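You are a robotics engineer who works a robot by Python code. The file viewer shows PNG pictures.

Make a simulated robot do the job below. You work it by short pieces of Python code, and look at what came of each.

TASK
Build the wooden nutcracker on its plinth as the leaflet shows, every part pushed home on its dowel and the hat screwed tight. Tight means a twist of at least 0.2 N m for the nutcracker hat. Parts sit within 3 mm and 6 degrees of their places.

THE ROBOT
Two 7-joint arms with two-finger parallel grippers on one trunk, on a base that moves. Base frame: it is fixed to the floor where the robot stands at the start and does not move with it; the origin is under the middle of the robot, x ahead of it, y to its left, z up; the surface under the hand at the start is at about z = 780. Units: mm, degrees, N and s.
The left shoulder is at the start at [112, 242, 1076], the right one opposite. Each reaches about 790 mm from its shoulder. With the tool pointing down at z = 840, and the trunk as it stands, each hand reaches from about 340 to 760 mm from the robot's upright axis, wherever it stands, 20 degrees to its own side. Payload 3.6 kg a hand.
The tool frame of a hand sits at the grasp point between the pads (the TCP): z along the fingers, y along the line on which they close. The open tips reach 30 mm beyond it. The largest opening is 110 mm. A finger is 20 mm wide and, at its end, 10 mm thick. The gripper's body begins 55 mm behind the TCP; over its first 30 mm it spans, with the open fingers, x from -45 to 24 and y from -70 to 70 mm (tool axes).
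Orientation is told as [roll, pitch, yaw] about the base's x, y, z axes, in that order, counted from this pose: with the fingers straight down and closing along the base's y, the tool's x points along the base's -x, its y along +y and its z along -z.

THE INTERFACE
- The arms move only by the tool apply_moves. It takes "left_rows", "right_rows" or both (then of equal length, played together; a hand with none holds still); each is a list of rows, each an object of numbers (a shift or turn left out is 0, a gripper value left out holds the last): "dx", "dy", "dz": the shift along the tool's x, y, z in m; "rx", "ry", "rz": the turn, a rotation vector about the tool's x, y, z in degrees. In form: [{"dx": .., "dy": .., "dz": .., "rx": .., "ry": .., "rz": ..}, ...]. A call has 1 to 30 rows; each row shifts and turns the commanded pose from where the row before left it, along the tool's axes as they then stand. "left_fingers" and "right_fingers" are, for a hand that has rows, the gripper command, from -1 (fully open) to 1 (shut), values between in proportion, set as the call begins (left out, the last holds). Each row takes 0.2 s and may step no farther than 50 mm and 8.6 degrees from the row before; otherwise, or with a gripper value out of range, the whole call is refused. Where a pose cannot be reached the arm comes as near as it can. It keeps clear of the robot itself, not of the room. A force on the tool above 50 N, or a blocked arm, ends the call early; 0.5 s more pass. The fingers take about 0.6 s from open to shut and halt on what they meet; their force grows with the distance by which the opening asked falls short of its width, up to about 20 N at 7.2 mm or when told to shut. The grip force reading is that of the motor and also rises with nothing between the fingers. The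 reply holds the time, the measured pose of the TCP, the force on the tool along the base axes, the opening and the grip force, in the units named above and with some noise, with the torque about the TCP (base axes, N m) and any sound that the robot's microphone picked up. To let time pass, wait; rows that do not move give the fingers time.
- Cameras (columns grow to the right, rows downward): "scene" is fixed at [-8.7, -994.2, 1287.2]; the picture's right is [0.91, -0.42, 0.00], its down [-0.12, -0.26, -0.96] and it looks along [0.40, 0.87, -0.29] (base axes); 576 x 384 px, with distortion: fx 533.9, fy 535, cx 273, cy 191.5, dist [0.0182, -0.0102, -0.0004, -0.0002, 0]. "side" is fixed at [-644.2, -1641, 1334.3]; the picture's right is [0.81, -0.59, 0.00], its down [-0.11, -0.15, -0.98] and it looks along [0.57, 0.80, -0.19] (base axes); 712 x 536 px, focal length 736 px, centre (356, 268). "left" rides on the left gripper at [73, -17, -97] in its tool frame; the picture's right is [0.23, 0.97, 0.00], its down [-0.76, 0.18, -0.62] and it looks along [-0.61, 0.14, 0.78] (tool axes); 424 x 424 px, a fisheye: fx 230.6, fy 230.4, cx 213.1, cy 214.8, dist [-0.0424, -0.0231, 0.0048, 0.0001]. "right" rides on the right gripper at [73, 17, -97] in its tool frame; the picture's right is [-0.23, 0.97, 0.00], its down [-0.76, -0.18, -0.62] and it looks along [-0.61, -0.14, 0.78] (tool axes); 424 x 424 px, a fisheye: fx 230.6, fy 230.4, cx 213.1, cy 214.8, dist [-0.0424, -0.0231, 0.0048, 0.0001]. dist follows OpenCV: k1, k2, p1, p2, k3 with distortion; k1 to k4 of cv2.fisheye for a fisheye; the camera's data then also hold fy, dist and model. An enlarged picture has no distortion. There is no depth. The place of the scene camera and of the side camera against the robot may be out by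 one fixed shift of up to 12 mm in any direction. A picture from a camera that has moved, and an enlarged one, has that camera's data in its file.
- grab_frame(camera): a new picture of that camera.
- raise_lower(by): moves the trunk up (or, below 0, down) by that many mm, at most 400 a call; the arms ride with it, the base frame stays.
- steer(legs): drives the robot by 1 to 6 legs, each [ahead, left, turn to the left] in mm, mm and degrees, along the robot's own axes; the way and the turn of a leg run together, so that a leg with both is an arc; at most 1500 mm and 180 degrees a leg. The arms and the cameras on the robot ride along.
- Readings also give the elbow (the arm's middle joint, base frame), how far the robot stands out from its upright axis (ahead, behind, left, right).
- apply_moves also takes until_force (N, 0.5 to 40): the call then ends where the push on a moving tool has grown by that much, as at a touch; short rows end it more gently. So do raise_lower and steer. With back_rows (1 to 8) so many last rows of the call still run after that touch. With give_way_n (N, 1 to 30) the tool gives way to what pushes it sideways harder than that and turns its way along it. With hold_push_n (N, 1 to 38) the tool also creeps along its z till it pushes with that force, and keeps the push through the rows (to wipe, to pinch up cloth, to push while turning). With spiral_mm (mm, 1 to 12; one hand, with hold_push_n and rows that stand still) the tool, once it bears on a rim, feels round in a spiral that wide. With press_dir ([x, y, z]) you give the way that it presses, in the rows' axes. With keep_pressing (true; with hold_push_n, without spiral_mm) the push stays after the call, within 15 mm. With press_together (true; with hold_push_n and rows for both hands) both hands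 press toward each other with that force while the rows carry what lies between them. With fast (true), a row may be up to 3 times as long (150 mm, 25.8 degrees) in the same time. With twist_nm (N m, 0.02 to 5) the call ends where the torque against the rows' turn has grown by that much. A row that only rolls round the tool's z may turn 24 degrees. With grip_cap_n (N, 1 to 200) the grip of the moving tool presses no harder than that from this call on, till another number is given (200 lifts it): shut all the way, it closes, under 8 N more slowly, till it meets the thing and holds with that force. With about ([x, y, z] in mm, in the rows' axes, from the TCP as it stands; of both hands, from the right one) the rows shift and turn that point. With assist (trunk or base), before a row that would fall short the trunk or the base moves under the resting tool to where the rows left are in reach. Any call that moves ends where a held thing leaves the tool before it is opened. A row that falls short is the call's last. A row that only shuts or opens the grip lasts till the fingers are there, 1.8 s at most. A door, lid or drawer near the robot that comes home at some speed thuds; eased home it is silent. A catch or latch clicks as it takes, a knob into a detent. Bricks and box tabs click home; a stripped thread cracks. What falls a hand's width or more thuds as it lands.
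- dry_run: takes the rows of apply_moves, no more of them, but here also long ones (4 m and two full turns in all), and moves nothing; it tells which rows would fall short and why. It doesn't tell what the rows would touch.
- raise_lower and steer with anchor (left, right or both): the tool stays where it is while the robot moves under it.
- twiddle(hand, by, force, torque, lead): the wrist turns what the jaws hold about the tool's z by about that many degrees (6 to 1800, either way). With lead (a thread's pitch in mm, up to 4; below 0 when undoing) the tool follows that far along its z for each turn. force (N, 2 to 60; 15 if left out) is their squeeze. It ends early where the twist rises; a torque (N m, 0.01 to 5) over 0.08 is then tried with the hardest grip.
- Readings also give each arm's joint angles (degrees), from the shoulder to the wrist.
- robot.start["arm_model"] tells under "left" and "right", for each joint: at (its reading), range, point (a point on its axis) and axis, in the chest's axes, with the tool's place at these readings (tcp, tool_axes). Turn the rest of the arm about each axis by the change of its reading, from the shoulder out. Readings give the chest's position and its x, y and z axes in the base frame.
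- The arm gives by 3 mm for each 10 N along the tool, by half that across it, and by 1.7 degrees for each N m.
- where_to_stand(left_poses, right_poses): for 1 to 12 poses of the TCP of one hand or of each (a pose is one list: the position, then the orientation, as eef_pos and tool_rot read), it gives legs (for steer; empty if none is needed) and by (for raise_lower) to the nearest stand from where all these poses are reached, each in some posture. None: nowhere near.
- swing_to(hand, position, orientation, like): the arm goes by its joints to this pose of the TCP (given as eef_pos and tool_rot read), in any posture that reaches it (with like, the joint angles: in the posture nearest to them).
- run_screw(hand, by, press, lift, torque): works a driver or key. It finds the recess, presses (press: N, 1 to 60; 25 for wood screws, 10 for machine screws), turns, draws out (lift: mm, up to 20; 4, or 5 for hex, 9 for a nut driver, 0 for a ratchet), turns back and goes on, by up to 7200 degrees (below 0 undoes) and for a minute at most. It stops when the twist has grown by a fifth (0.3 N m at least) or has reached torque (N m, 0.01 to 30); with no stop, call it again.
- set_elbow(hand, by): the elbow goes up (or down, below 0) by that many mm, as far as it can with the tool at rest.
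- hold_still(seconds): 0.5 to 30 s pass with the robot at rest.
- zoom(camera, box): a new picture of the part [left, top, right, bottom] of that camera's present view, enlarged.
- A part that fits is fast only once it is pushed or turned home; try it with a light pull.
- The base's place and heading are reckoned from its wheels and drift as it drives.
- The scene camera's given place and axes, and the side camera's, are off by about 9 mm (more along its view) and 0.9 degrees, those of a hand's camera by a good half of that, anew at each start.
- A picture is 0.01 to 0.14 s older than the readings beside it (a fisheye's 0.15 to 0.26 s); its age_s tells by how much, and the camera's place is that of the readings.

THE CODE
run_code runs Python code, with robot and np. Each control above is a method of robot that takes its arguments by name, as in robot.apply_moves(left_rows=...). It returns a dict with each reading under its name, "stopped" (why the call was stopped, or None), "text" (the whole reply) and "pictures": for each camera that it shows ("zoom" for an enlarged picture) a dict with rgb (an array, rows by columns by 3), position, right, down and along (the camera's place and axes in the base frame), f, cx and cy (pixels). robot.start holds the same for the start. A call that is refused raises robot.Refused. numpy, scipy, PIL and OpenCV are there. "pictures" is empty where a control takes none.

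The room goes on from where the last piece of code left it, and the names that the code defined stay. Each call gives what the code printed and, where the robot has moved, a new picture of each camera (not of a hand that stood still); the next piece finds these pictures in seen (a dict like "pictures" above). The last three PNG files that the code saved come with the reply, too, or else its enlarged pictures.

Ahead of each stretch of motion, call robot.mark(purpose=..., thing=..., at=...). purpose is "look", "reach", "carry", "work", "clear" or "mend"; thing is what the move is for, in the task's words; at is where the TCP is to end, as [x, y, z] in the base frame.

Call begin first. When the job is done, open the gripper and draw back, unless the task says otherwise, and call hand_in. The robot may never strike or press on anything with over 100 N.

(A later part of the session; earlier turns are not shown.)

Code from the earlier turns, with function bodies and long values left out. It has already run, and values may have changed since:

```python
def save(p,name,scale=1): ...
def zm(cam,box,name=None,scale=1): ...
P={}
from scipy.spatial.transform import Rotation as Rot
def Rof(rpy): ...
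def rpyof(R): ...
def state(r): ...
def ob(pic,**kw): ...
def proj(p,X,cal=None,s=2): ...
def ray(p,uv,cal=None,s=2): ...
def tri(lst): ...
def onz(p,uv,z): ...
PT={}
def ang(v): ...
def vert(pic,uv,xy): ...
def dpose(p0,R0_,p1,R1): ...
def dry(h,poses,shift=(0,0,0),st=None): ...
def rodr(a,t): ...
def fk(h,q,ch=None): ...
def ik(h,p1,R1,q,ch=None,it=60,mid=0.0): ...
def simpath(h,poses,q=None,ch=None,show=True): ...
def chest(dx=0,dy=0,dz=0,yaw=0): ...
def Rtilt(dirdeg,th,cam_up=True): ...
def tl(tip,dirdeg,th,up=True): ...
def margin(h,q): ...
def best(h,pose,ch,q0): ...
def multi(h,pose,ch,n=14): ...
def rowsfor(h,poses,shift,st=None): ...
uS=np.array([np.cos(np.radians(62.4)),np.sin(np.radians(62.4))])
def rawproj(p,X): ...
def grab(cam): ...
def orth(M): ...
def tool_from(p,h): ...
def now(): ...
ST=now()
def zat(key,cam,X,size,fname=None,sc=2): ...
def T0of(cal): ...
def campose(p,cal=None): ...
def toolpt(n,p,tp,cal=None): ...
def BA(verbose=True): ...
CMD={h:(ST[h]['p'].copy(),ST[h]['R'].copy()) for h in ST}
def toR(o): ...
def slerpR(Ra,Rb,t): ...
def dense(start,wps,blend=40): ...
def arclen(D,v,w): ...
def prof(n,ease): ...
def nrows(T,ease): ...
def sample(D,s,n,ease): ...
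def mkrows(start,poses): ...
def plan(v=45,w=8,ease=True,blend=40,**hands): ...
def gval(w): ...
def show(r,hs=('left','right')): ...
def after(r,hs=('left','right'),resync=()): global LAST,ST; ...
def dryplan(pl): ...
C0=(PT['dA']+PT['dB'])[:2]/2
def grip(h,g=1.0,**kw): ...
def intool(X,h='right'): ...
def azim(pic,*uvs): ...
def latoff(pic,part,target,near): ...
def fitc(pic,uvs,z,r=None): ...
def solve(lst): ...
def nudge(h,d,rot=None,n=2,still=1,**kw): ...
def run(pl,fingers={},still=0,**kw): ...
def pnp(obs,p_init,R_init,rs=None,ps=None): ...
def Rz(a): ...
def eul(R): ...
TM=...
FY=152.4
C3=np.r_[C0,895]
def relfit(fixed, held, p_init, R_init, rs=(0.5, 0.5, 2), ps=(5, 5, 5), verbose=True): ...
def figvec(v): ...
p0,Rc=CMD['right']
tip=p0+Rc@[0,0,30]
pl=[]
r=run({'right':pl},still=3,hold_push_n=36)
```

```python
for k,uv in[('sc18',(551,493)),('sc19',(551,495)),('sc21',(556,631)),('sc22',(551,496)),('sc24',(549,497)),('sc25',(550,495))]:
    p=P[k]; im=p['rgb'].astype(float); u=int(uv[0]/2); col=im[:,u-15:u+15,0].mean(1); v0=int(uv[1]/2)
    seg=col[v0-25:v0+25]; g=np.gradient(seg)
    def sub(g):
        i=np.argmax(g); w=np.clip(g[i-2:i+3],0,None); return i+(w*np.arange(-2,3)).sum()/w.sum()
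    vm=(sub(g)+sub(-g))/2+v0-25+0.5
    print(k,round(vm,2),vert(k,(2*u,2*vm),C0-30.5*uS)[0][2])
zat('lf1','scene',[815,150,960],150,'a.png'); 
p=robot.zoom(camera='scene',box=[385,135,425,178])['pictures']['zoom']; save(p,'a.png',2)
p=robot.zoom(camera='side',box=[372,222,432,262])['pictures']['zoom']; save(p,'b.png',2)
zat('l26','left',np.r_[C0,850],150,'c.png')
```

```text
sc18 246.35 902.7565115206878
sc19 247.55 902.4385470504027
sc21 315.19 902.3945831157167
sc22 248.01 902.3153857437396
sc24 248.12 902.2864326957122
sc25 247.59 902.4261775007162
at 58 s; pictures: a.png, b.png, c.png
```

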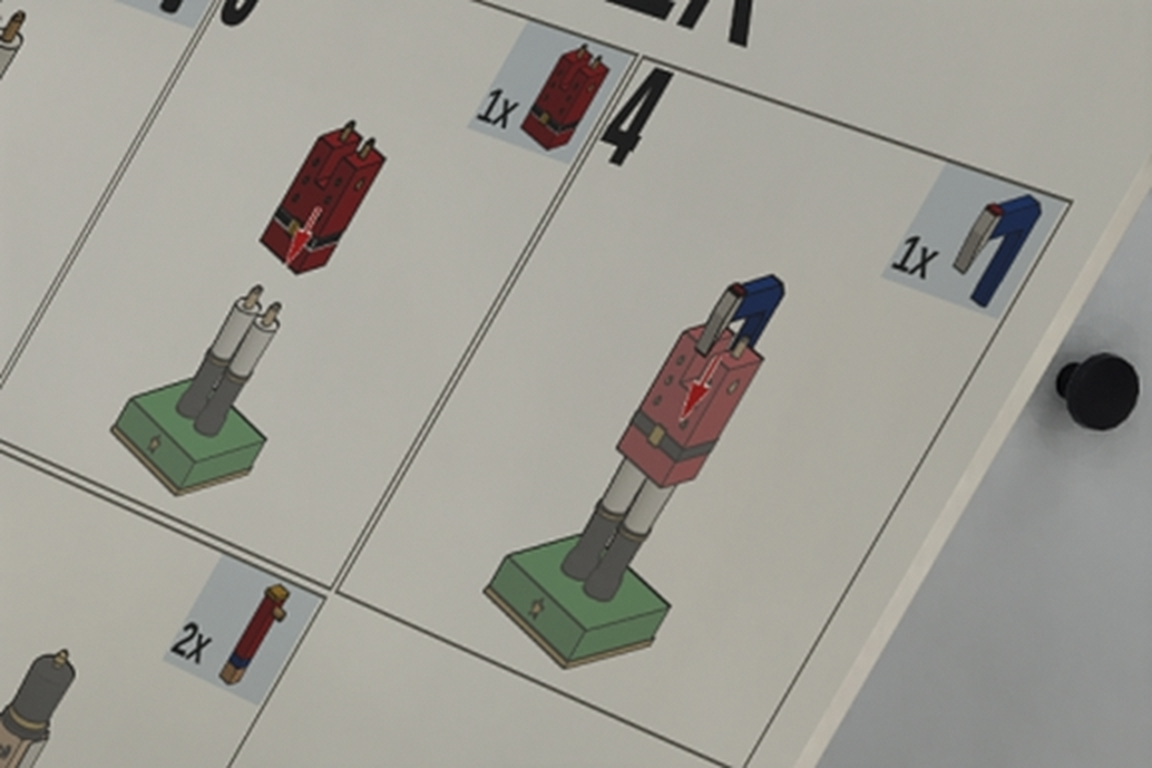

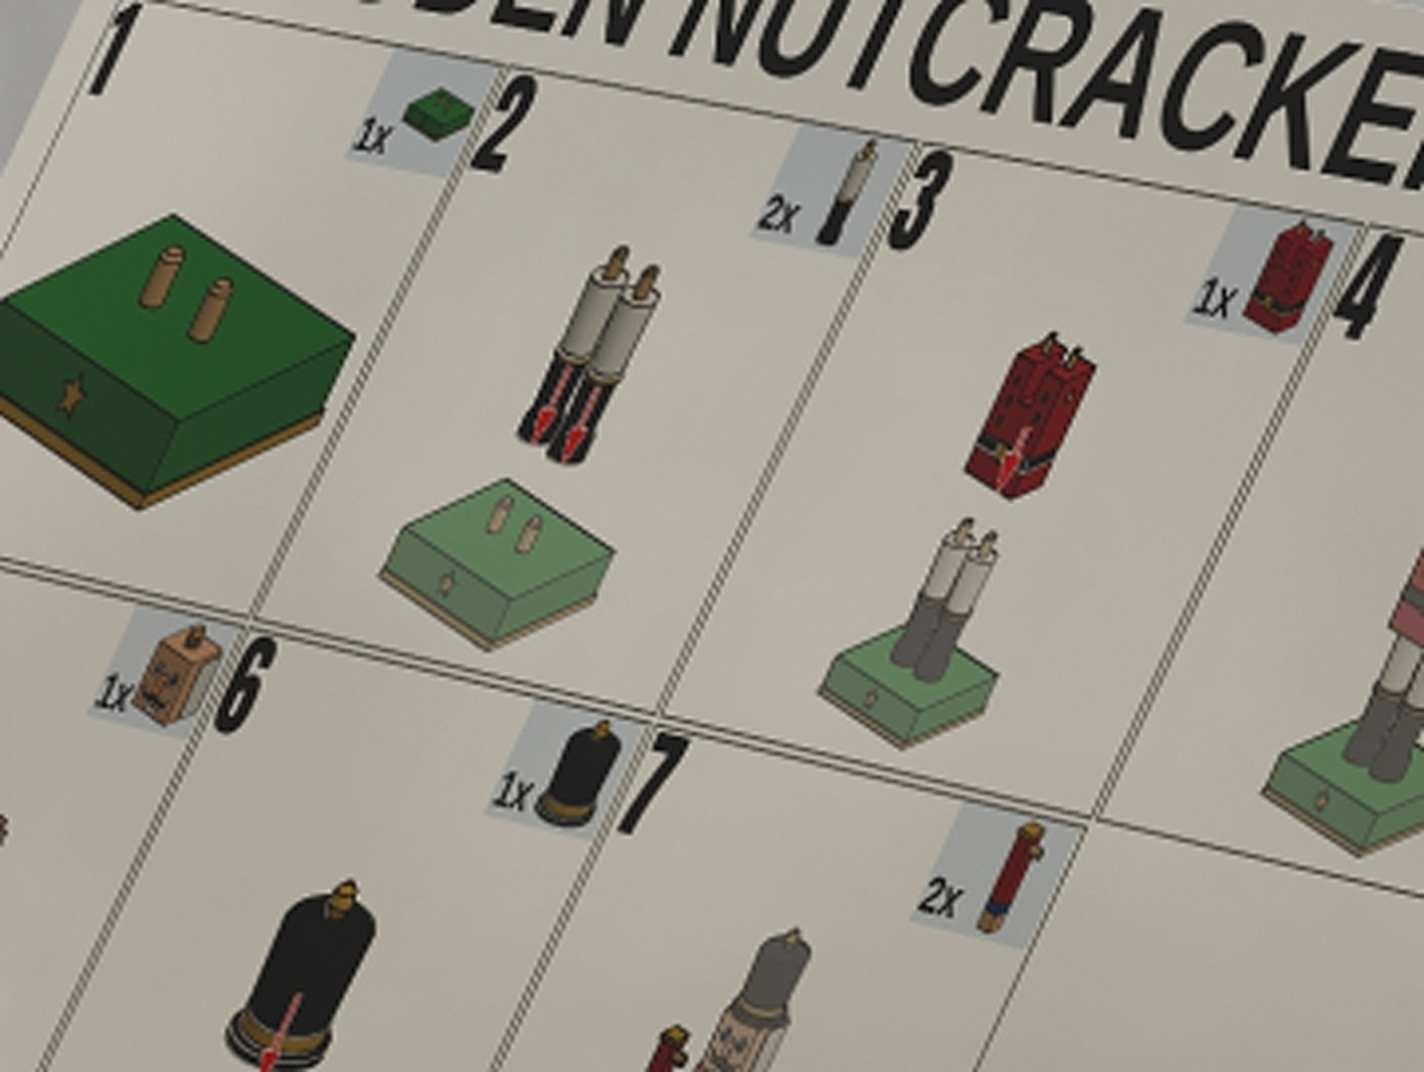

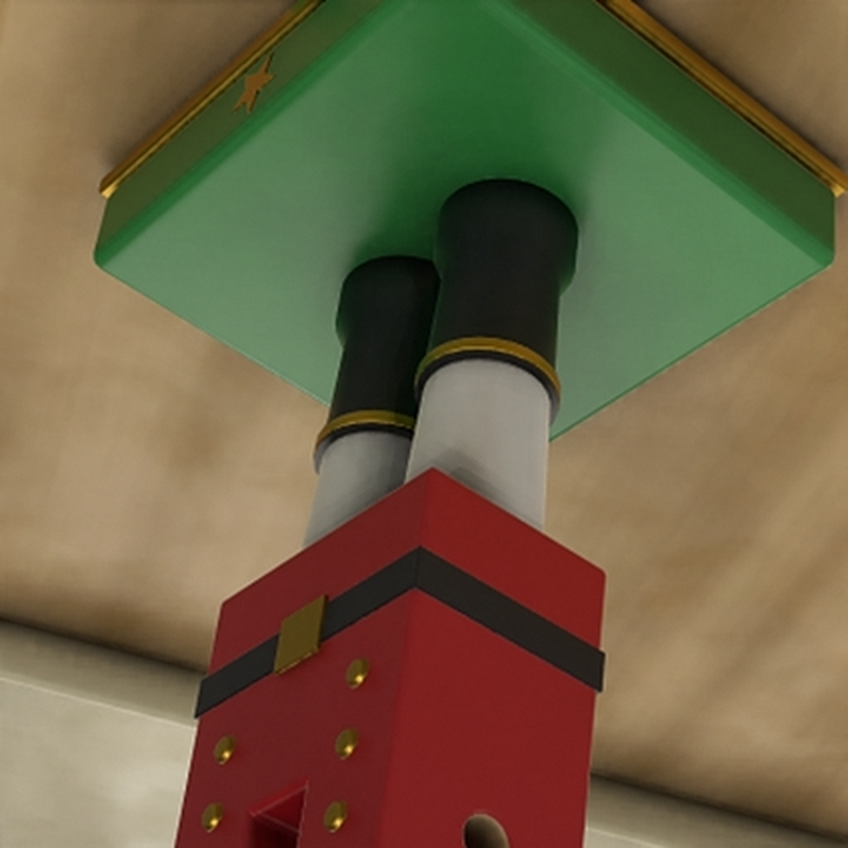

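```python
p0,Rc=CMD['right']; tip=p0+Rc@[0,0,30]
R1=Rc@Rot.from_euler('x',-0.65,degrees=True).as_matrix()
r=run({'right':[(tip+np.array([0,-0.4,-3.5])-R1@[0,0,30],R1)]},still=3); print(r.get('right_mean force'))
```

```text
t 58.5 stopped: None
  right pos [550.21 412.28 989.16] rot [ -0.09  -0.18 -27.8 ] err [-0.12 -0.48  3.77] F [1.0, -3.5, 44.4] T [0.27, 0.02, 0.16] w 38.9 gf 20.1 q [126, -15, -95, 72, -100, 105, -100]
  > right joints allow a turn about the tool's z of: [290.0, -70.0]
[1.19, -2.82, 45.27]
at 59 s; pictures: scene, side
```

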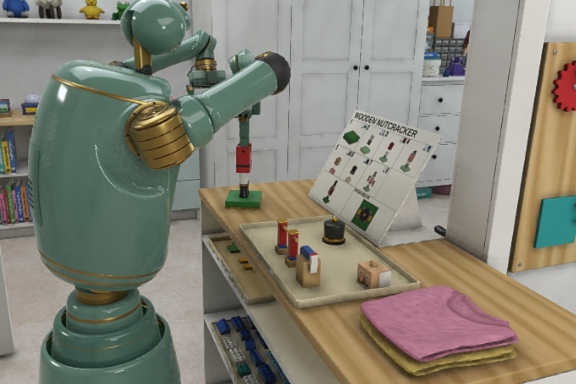

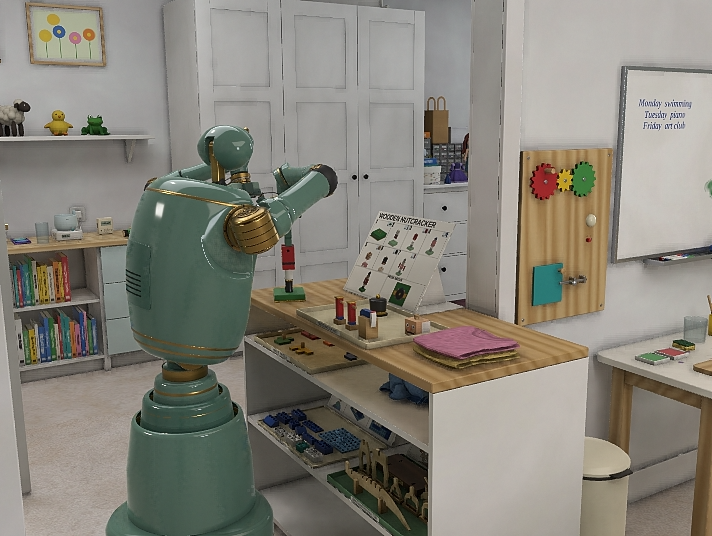

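```python
p0,Rc=CMD['right']; CMD['right']=(np.r_[p0[:2],988.5-45/2.15],Rc)
p0,Rc=CMD['right']
robot.mark(purpose='work',thing='torso',at=[550,413,990])
r=run(plan(v=8,ease=False,right=[(np.r_[p0[:2],990.0],Rof([0,0,-27.6]))]),still=3); print(r.get('right_mean force'))
zat('sc27','scene',C3+[0,0,15],150,'c.png')
```

```text
t 59.8 stopped: None
  right pos [550.71 411.77 990.88] rot [  0.12  -0.09 -27.59] err [ 0.39 -0.98  0.88] F [0.4, 0.9, -0.3] T [0.05, -0.01, 0.02] w 38.9 gf 19.6 q [127, -15, -95, 73, -100, 105, -99]
  > right joints allow a turn about the tool's z of: [280.0, -70.0]
[0.0, 0.41, -0.98]
at 60 s; pictures: scene, right, side, c.png
```

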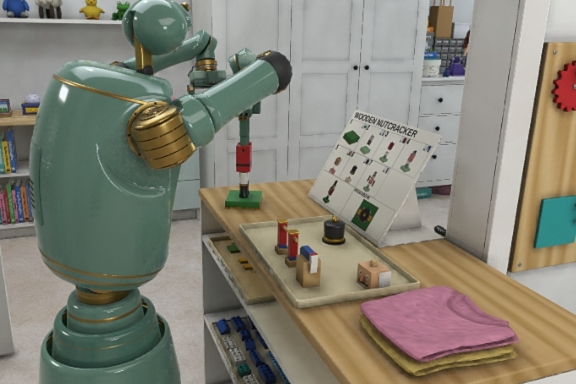

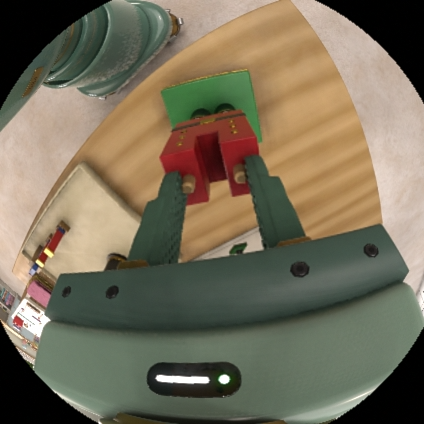

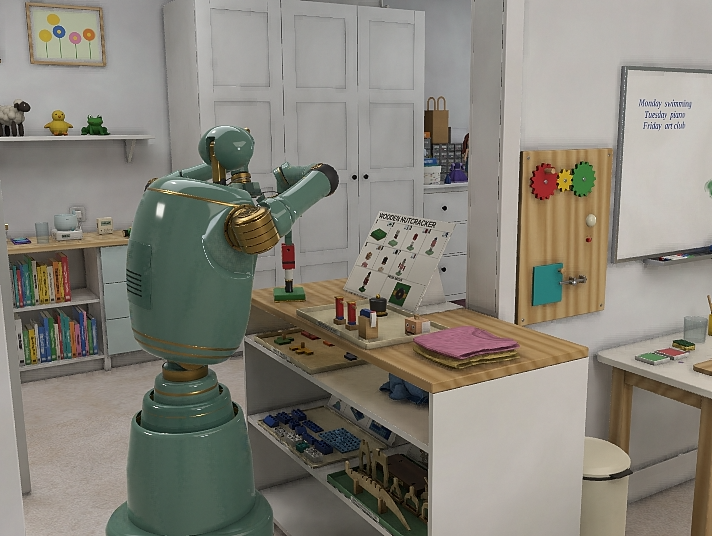

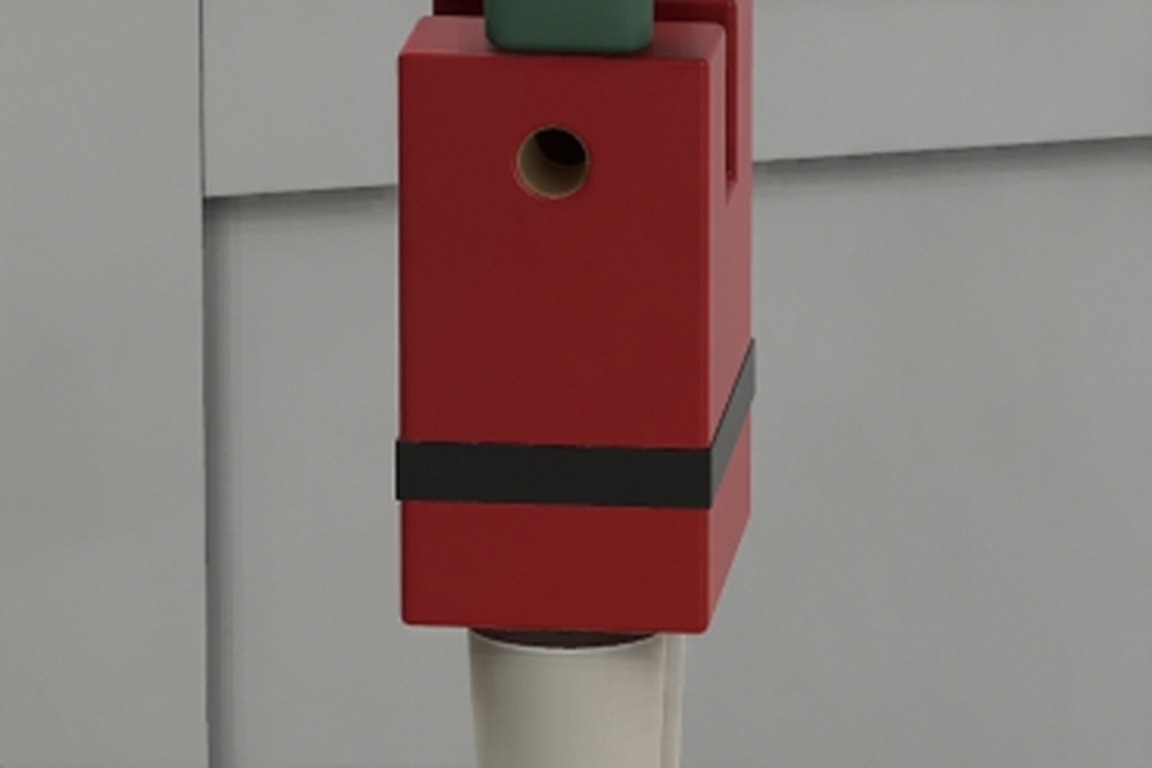

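```python
for n in['jFn','jFf','jBn','jBf','jCn','jCf','jDn','sFn','sBn','sFf','sbFn']: print(n,PT[n])
jd=(PT['jFn']+PT['jFf']-PT['jCn']-PT['jCf'])[:2]; jd/=np.linalg.norm(jd); print('jaw front',ang(jd))
jc=(PT['jFn']+PT['jFf']+PT['jCn']+PT['jCf'])[:2]/4
for n in['jFn','jBn','jCn','jDn','sFn','sBn']: print(n,(PT[n][:2]-jc)@jd)
JC=jc+jd*((((PT['jFn'][:2]-jc)@jd)+2+((PT['jDn'][:2]-jc)@jd))/2); print('grip centre',JC)
robot.mark(purpose='clear',thing='torso',at=[550,413,1020])
r=nudge('right',[0,0,-3.2],n=1,still=0)
r=grip('right',gval(80))
p0,Rc=CMD['right']; Rj=Rof([0,0,ang(jd)+90])
pl=plan(right=[(p0+[0,0,32],Rc,15),(np.r_[p0[:2]+[-10,-90],1015],Rc,60),(np.r_[JC,945],Rj,40),(np.r_[JC,895],Rj)])
t=dryplan(pl); print(len(pl['right']),t)
if t.startswith('every'):
    robot.mark(purpose='reach',thing='jaw',at=[JC[0],JC[1],858])
    r=run(pl,still=1)
    zat('r28','right',np.r_[JC,840],110,'a.png'); zat('sc28','scene',np.r_[JC,850],190,'b.png'); zat('sc28b','scene',C3+[0,0,15],150,'c.png')
```

```text
jFn [ 469.37 -145.97  857.71]
jFf [ 482.98 -147.65  857.97]
jBn [ 470.05 -138.42  858.1 ]
jBf [ 483.85 -139.86  857.82]
jCn [474.92 -95.37 856.06]
jCf [488.43 -96.93 856.02]
jDn [476.15 -84.51 846.7 ]
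sFn [ 458.65 -135.7   838.59]
sBn [462.83 -96.18 838.57]
sFf [ 495.83 -139.72  838.57]
sbFn [ 458.49 -135.79  783.44]
jaw front -96.19496439543374
jFn 25.383046009612254
jBn 17.795823904925257
jCn -25.524801713695357
jDn -36.457102018901374
sFn 16.327680694111805
sBn -23.410989785781524
grip centre [ 479.42 -116.97]
t 60.8 stopped: None
  right pos [551.63 411.08 988.  ] rot [ -0.07   0.01 -27.69] err [ 1.3  -1.68  1.2 ] F [-1.6, -1.0, 2.5] T [0.0, 0.08, 0.04] w 38.9 gf 20.3 q [127, -15, -95, 72, -100, 105, -100]
  > right joints allow a turn about the tool's z of: [280.0, -70.0]
  moved [ 0.92 -0.7  -2.87] reading [552.9, 412.7, 988.8] chest [210.3, 259.5, 1082.1]
t 61.4 stopped: None
  right pos [552.4  413.02 987.13] rot [ -0.06  -0.09 -27.67] err [2.07 0.26 0.33] F [-1.0, 0.1, -0.4] T [-0.03, 0.01, 0.0] w 79.9 gf 0.1 q [126, -15, -95, 72, -100, 105, -100]
  > right joints allow a turn about the tool's z of: [280.0, -70.0]
16 every row is in reach
t 65.1 stopped: None
  right pos [ 479.17 -116.02  894.95] rot [ 0.05 -0.05 -6.51] err [-0.24  0.94 -0.05] F [-0.2, 0.0, -0.6] T [0.01, 0.02, 0.01] w 79.9 gf 0.1 q [132, 92, -116, 135, -126, 112, -167]
  > right joints allow a turn about the tool's z of: [340.0, 0.0]
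at 65 s; pictures: scene, right, side, a.png, b.png, c.png
```

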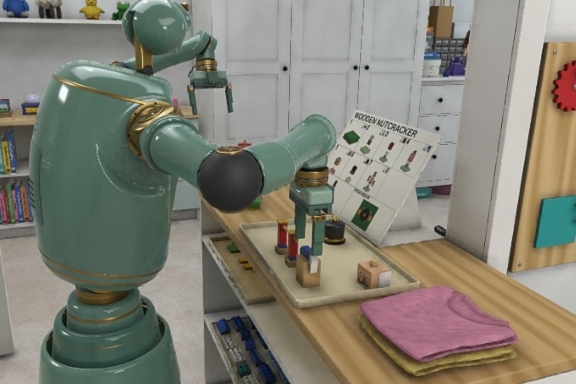

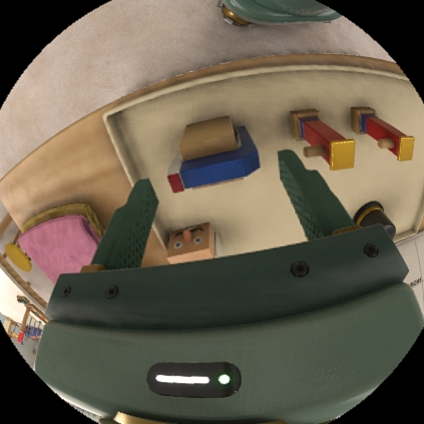

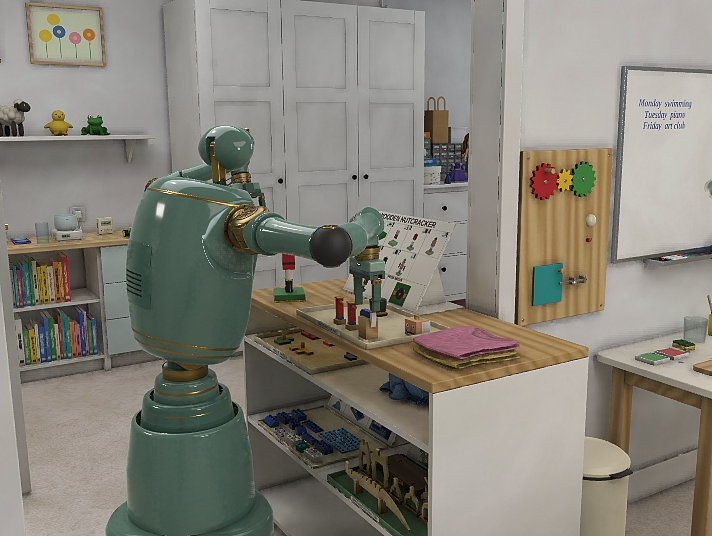

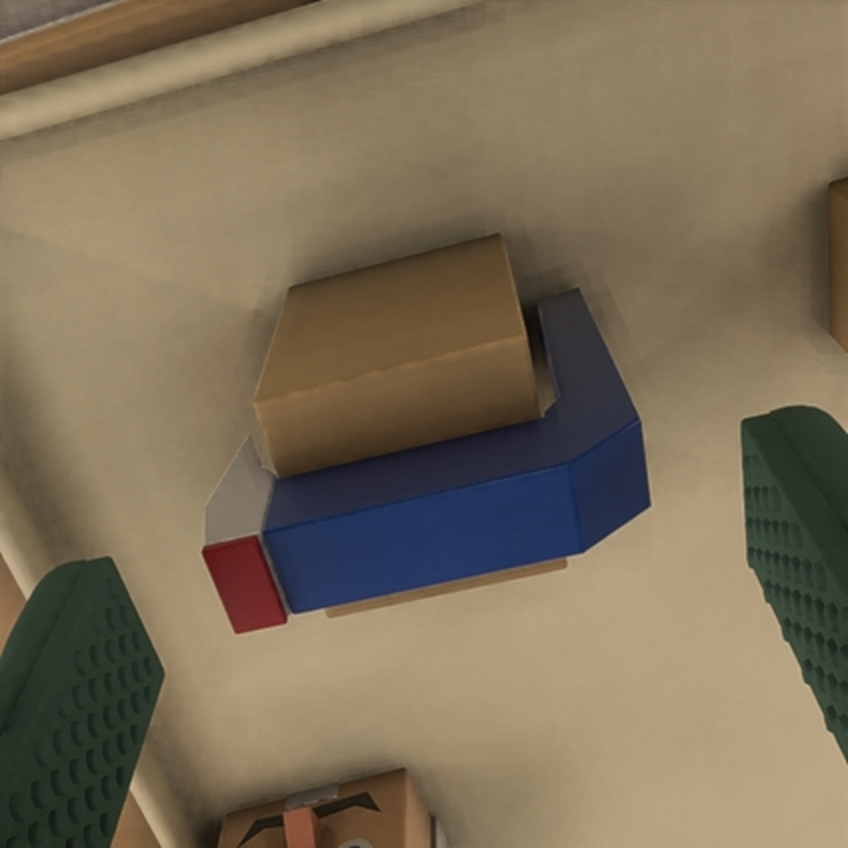

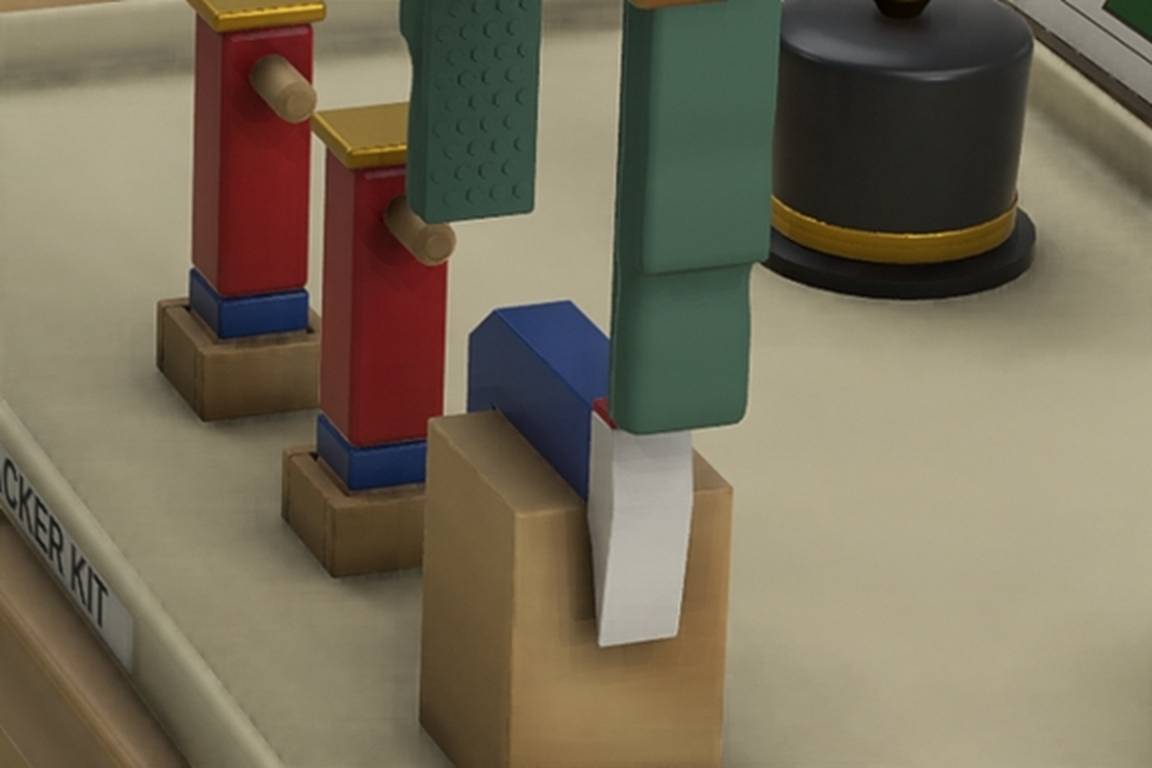

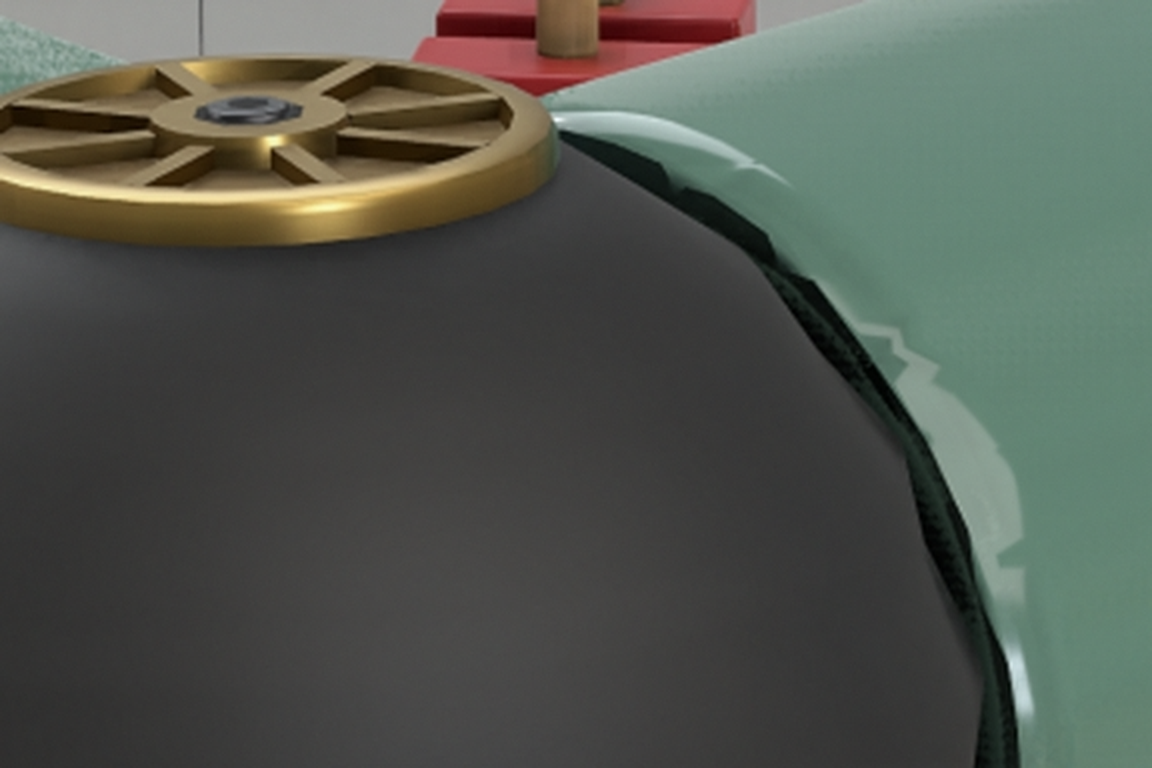

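```python
JM=dict(Fn=(28.9,-6.85,19.3),Ff=(28.9,6.85,19.3),Bn=(21.3,-6.85,19.3),Bf=(21.3,6.85,19.3),Cn=(-22,-6.85,17.45),Cf=(-22,6.85,17.45),Dn=(-32.9,-6.85,8.1),Df=(-32.9,6.85,8.1))
o=dict(Fn=(203,549),Ff=(236,633),Bn=(256,535),Bf=(287,623),Cn=(565,465),Cf=(583,553),Dn=(639,417),Df=(651,505))
J0=np.r_[jc-3.54*jd,838.57]
pj,Rj_=pnp([('r28',JM[k],v) for k,v in o.items()]+[('r28',(19.9,-18.6,0),(255,402)),('r28',(-19.9,-18.6,0),(524,337)),('r28',(19.9,-18.6,-55.1),(290,286)),('r28',(-19.9,-18.6,-55.1),(500,234))],J0,Rz(-96.2),rs=(0.3,0.3,2))
print(pj,pj-J0,eul(Rj_))
def onplane(pic,uv,p,R,ax,val):
    o,d=ray(P[pic],uv); o=R.T@(o-p); d=R.T@d; return o+d*(val-o[ax])/d[ax]
for n,uv in dict(leverback=(578,288),leverin=(537,308),leverin_top=(558,398),notch=(543,416),beardbot=(249,434),ridge=(206,510),beardin=(274,474)).items(): print(n,onplane('r28',uv,pj,Rj_,1,-6.85))
for n,uv in dict(beardbot=(583,491),ridge=(599,333)).items(): print(n,onplane('sc_jaw',uv,J0,Rz(-96.2),1,-6.85))
```

```text
pnp res [ 0.   0.5  0.2 -0.8 -0.3  1.7 -0.4 -0.9  1.2 -0.7 -0.4 -0.2 -0.3  0.1 -1.1  0.3 -0.6 -0.3  1.  -0.4 -0.4  0.9  0.9 -0.1]
[ 480.86 -118.23  839.34] [ 1.56 -0.27  0.77] [ -0.14  -0.   -96.32]
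leverback [-31.7   -6.85 -52.81]
leverin [-23.64  -6.85 -47.32]
leverin_top [-23.04  -6.85  -4.89]
notch [-20.3   -6.85   0.38]
beardbot [ 27.21  -6.85 -19.45]
ridge [30.56 -6.85  6.47]
beardin [20.84 -6.85 -0.9 ]
beardbot [ 28.25  -6.85 -20.47]
ridge [31.55 -6.85  4.09]
at 65 s; pictures: none, as the robot has not moved
```

```python
p0,Rc=CMD['right']
robot.mark(purpose='reach',thing='jaw',at=[481,-117,853])
r=run(plan(v=20,right=[([481.0,-118.0,853],Rc)]))
r=grip('right')
zat('r29','right',np.r_[JC,835],95,'a.png'); zat('sc29','scene',np.r_[JC,830],160,'b.png')
```

```text
t 66.3 stopped: None
  right pos [ 480.92 -117.51  854.45] rot [ 0.05 -0.13 -6.48] err [-0.08  0.49  1.45] F [-0.3, -0.3, 0.6] T [0.0, 0.0, 0.0] w 79.9 gf 0.0 q [127, 91, -119, 134, -127, 103, -162]
  > right joints allow a turn about the tool's z of: [330.0, -10.0]
t 67.3 stopped: None
  right pos [ 481.13 -117.11  854.79] rot [ 0.03 -0.08 -6.46] err [0.13 0.89 1.79] F [0.3, -0.4, -0.9] T [-0.03, 0.03, 0.01] w 62.9 gf 19.7 q [127, 91, -119, 134, -127, 103, -162]
  > right joints allow a turn about the tool's z of: [330.0, -10.0]
at 67 s; pictures: scene, right, side, a.png, b.png
```

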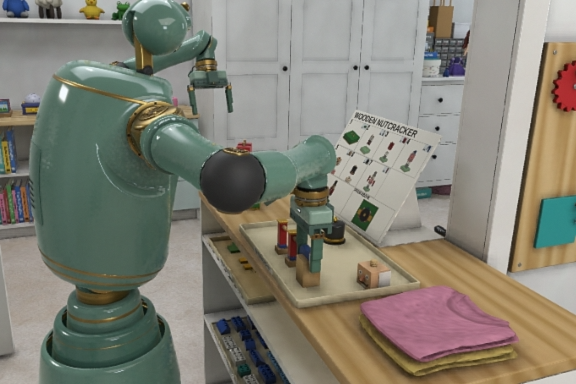

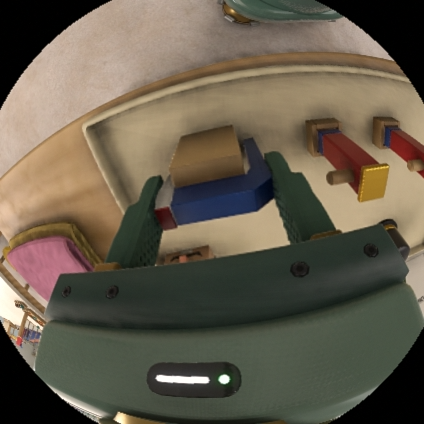

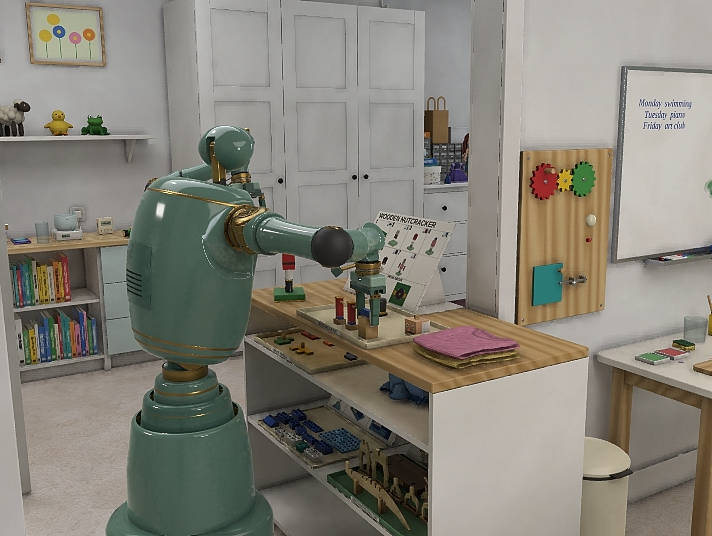

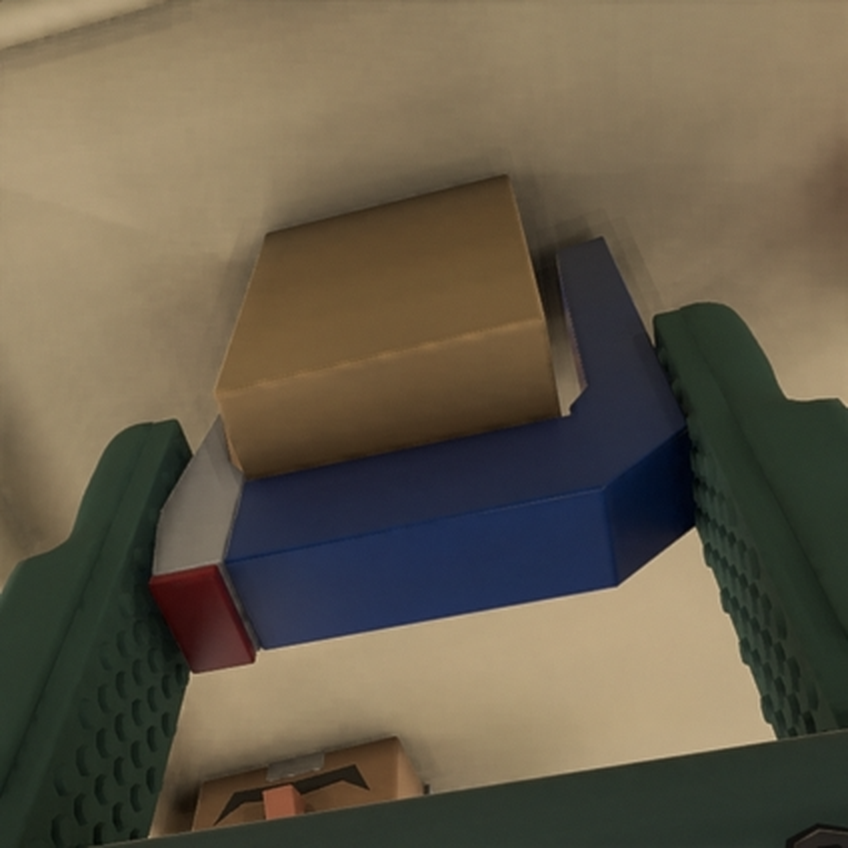

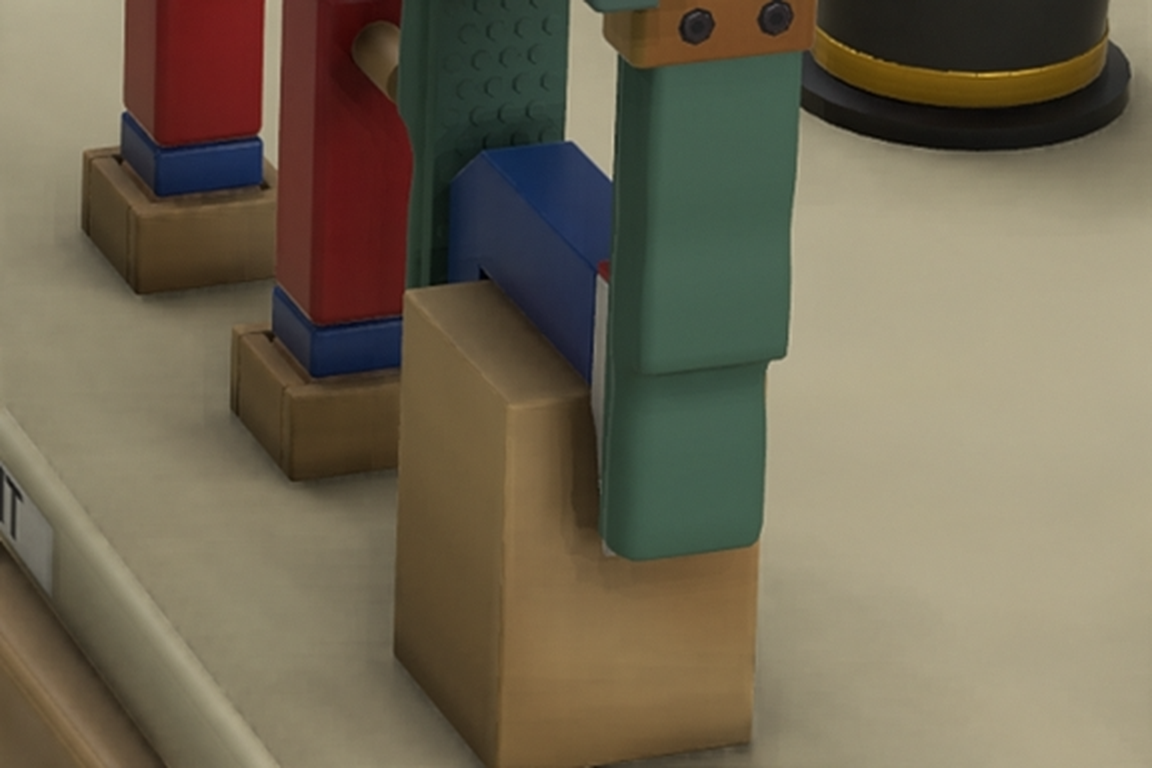

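```python
JM.update(lb=(-31.9,-6.85,-52.5))
o=dict(Fn=(150,576),Ff=(193,672),Bn=(217,564),Bf=(256,662),Cn=(603,487),Cf=(618,586),Dn=(686,428),lb=(604,237))
pj2,Rj2=pnp([('r29',JM[k],v) for k,v in o.items()],pj,Rj_,rs=(0.7,1.5,1.5))
print(pj2,eul(Rj2)); inh_p=intool(pj2); inh_R=ST['right']['R'].T@Rj2; print(inh_p)
Crep=np.array([549.0,413.2])
Rp=Rz(FY)@inh_R.T; tcp=np.r_[Crep,961.5]+figvec([-1,0,0])-Rp@inh_p; print(tcp,rpyof(Rp))
p0,Rc=CMD['right']
pl=plan(right=[(p0+[0,0,85],Rc,28),(np.r_[tcp[:2]+[-15,-130],1050],slerpR(Rc,Rp,0.8),60),(np.r_[tcp[:2],1050],Rp,18),(tcp,Rp)])
t=dryplan(pl); print(len(pl['right']),t)
if t.startswith('every'):
    robot.mark(purpose='carry',thing='jaw',at=[tcp[0],tcp[1],952])
    r=run(pl,still=1)
    zat('r30','right',np.r_[C0,950],100,'a.png'); zat('l30','left',np.r_[C0,945],120,'b.png'); zat('sc30','scene',np.r_[C0,945],170,'c.png')
```

```text
pnp res [ 0.4  1.7  0.3 -1.7 -0.7  1.8 -0.8 -1.7  0.3  0.2 -0.7  0.3  1.4 -1.4 -0.3  0.7]
[ 480.76 -118.05  840.03] [ -0.24   0.26 -97.17]
[ 0.28 -0.98 14.76]
[550.73 412.08 976.25] [  -0.24   -0.31 -116.88]
19 every row is in reach
t 71.5 stopped: None
  right pos [553.02 414.13 975.55] rot [  -0.5    -0.54 -117.06] err [ 2.29  2.05 -0.7 ] F [-0.8, 0.7, 0.6] T [-0.03, 0.05, -0.02] w 62.9 gf 19.5 q [124, -15, -94, 72, -103, 106, -10]
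  > right joints allow a turn about the tool's z of: [190.0, -160.0]
at 72 s; pictures: scene, right, side, a.png, b.png, c.png
```

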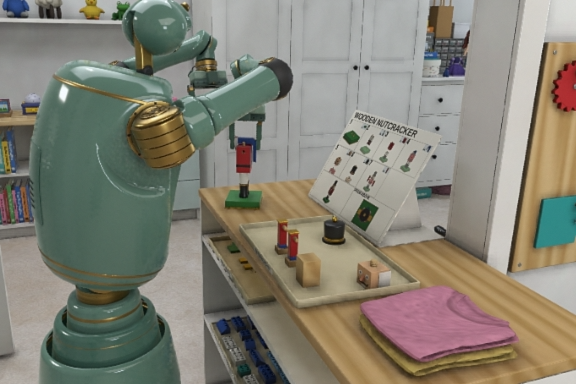

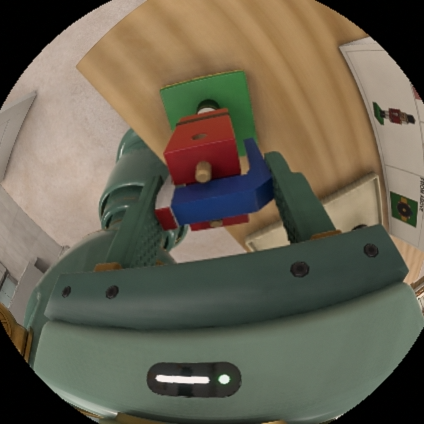

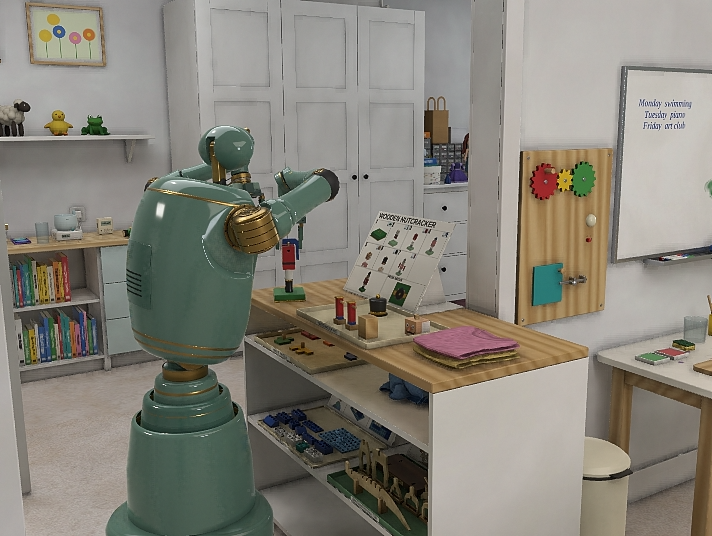

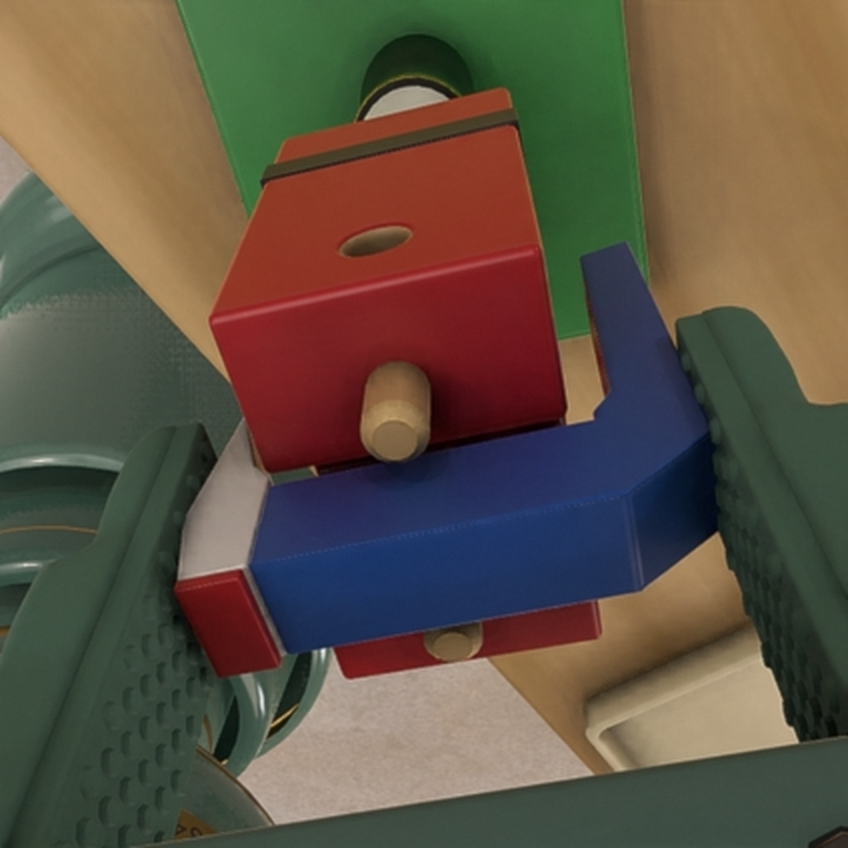

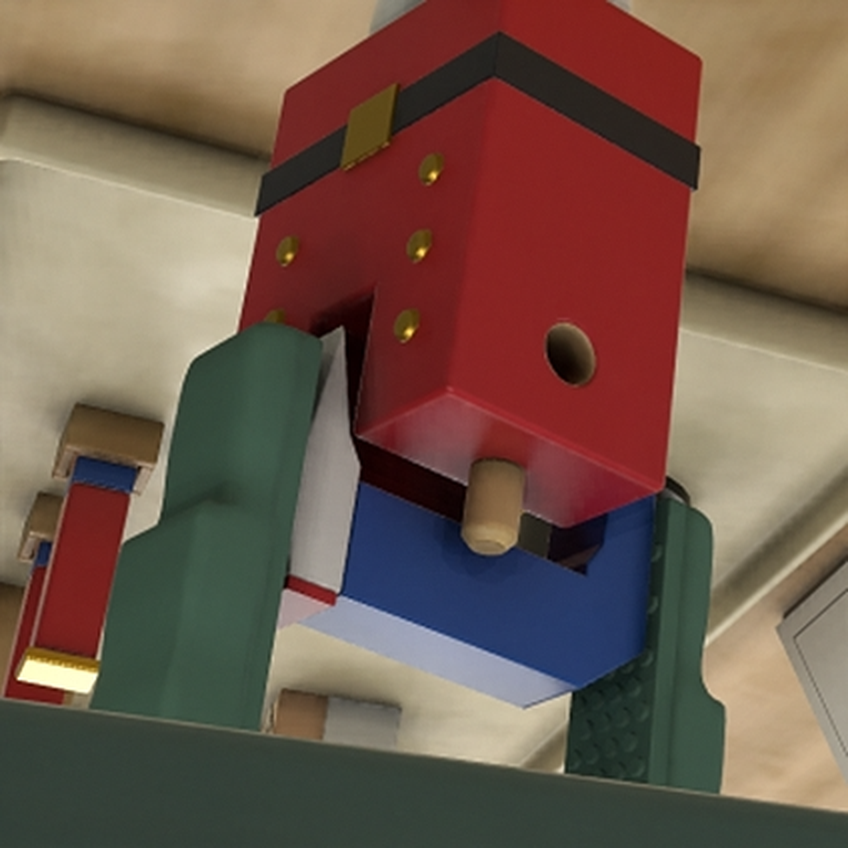

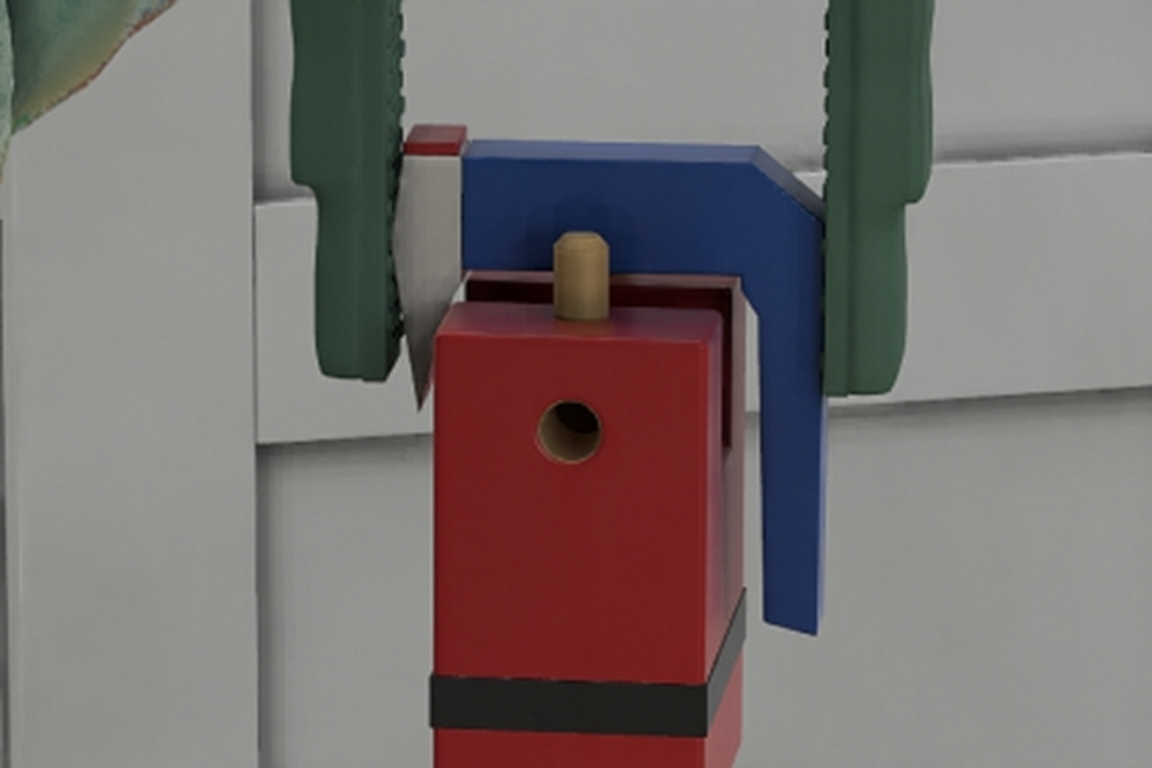

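```python
def TF(k): return tuple(np.array(TM[k])+[0,0,75.2])
fixed=[('r30',TF(k),v) for k,v in dict(FR=(209,320),BR=(540,244),T2=(394,440),T1=(451,645),BL=(602,637),FL=(344,680),bFR=(284,139),bBR=(507,87)).items()]
fixed+=[('l30',TF(k),v) for k,v in dict(FR=(449,388),BR=(666,488),T2=(488,543),bFL=(285,91),bBR=(702,59)).items()]
fixed+=[('sc30',TF(k),v) for k,v in dict(FL=(434,336),BL=(707,342),T1=(582,236)).items()]
held=[('r30',JM[k],v) for k,v in dict(Fn=(175,581),Ff=(218,677),Bn=(242,569),Bf=(281,667),Cn=(627,493),Cf=(642,591),Dn=(710,434),lb=(627,242)).items()]
held+=[('l30',JM[k],v) for k,v in dict(Cn=(576,690),Cf=(526,707),Bn=(335,604)).items()]
held+=[('sc30',JM[k],v) for k,v in dict(Ff=(404,142),Bf=(461,142),Fn=(412,125),Bn=(467,125),Cf=(753,163),Cn=(759,146),Df=(822,224)).items()]
pr_,Rr_=relfit(fixed,held,np.array([0,0,156.]),np.eye(3),rs=(1,1,2))
```

```text
res [-1.3 -1.6 -0.7  0.5  0.2 -2.3  1.3 -1.4  0.2 -0.   0.9 -0.7  0.4  1.  -0.5 -0.  -1.   2.1  0.5  3.4 -0.1  3.9 -1.6  0.4  1.8 -0.7 -0.3  1.1 -1.4  1.3 -2.3
  3.6  0.8  3.2  0.6 -2.1 -1.   3.4 -1.3 -2.1  0.1  1.2 -1.5  1.2  1.5 -1.2  0.7  0.6  4.  -4.2 -3.  -1.7 -0.5 -3.4  0.9 -0.8 -2.5 -0.   2.7 -1.5  0.3 -0.8
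 -0.7 -1.5  0.5 -2.3  2.7  0.8]
pos (front,left,up) [ -2.37  -2.4  155.54] +- [0.09 0.13 0.12] rot [-0.1   0.05  0.01] +- [0.23 0.15 0.2 ]
   left [ 0.07 -1.08 -2.31  0.25 -0.   -0.07]
   right [ 0.71  1.11  0.2  -0.   -0.11  0.14]
   scene [-1.88 -1.22  0.2   0.26 -0.05 -0.21]
at 72 s; pictures: none, as the robot has not moved
```

```python
robot.mark(purpose='carry',thing='jaw',at=[550,413,952])
p0,Rc=CMD['right']; corr=figvec([2.2,2.3,0])
pl={'right':[(p0+corr*0.6+[0,0,-0.5],Rc),(p0+corr+[0,0,-1.5],Rc)]+[(p0+corr+[0,0,-z],Rc) for z in [3,5,8,12,16,19,22,24,26,28,30]]}
r=run(pl,until_force=4)
zat('r31','right',np.r_[C0,940],100,'a.png'); zat('l31','left',np.r_[C0,935],120,'b.png'); zat('sc31','scene',np.r_[C0,935],170,'c.png')
```

```text
t 73.2 stopped: stopped in row 6 (right hand): the force on the tool changed by as much as was asked; the commanded pose now lies on the row's line, as far along as the tool got
  right pos [547.09 411.91 972.12] rot [  -0.31   -0.49 -117.12] err [-0.62  0.85 25.87] F [0.4, -0.4, 2.0] T [-0.05, -0.04, -0.04] w 62.9 gf 19.3 q [124, -15, -94, 74, -103, 105, -9]
  > right joints allow a turn about the tool's z of: [200.0, -160.0]
  > stopped in row 6 (right hand): the force on the tool changed by as much as was asked; the commanded pose now lies on the row's line, as far along as the tool got
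at 73 s; pictures: scene, right, side, a.png, b.png, c.png
```

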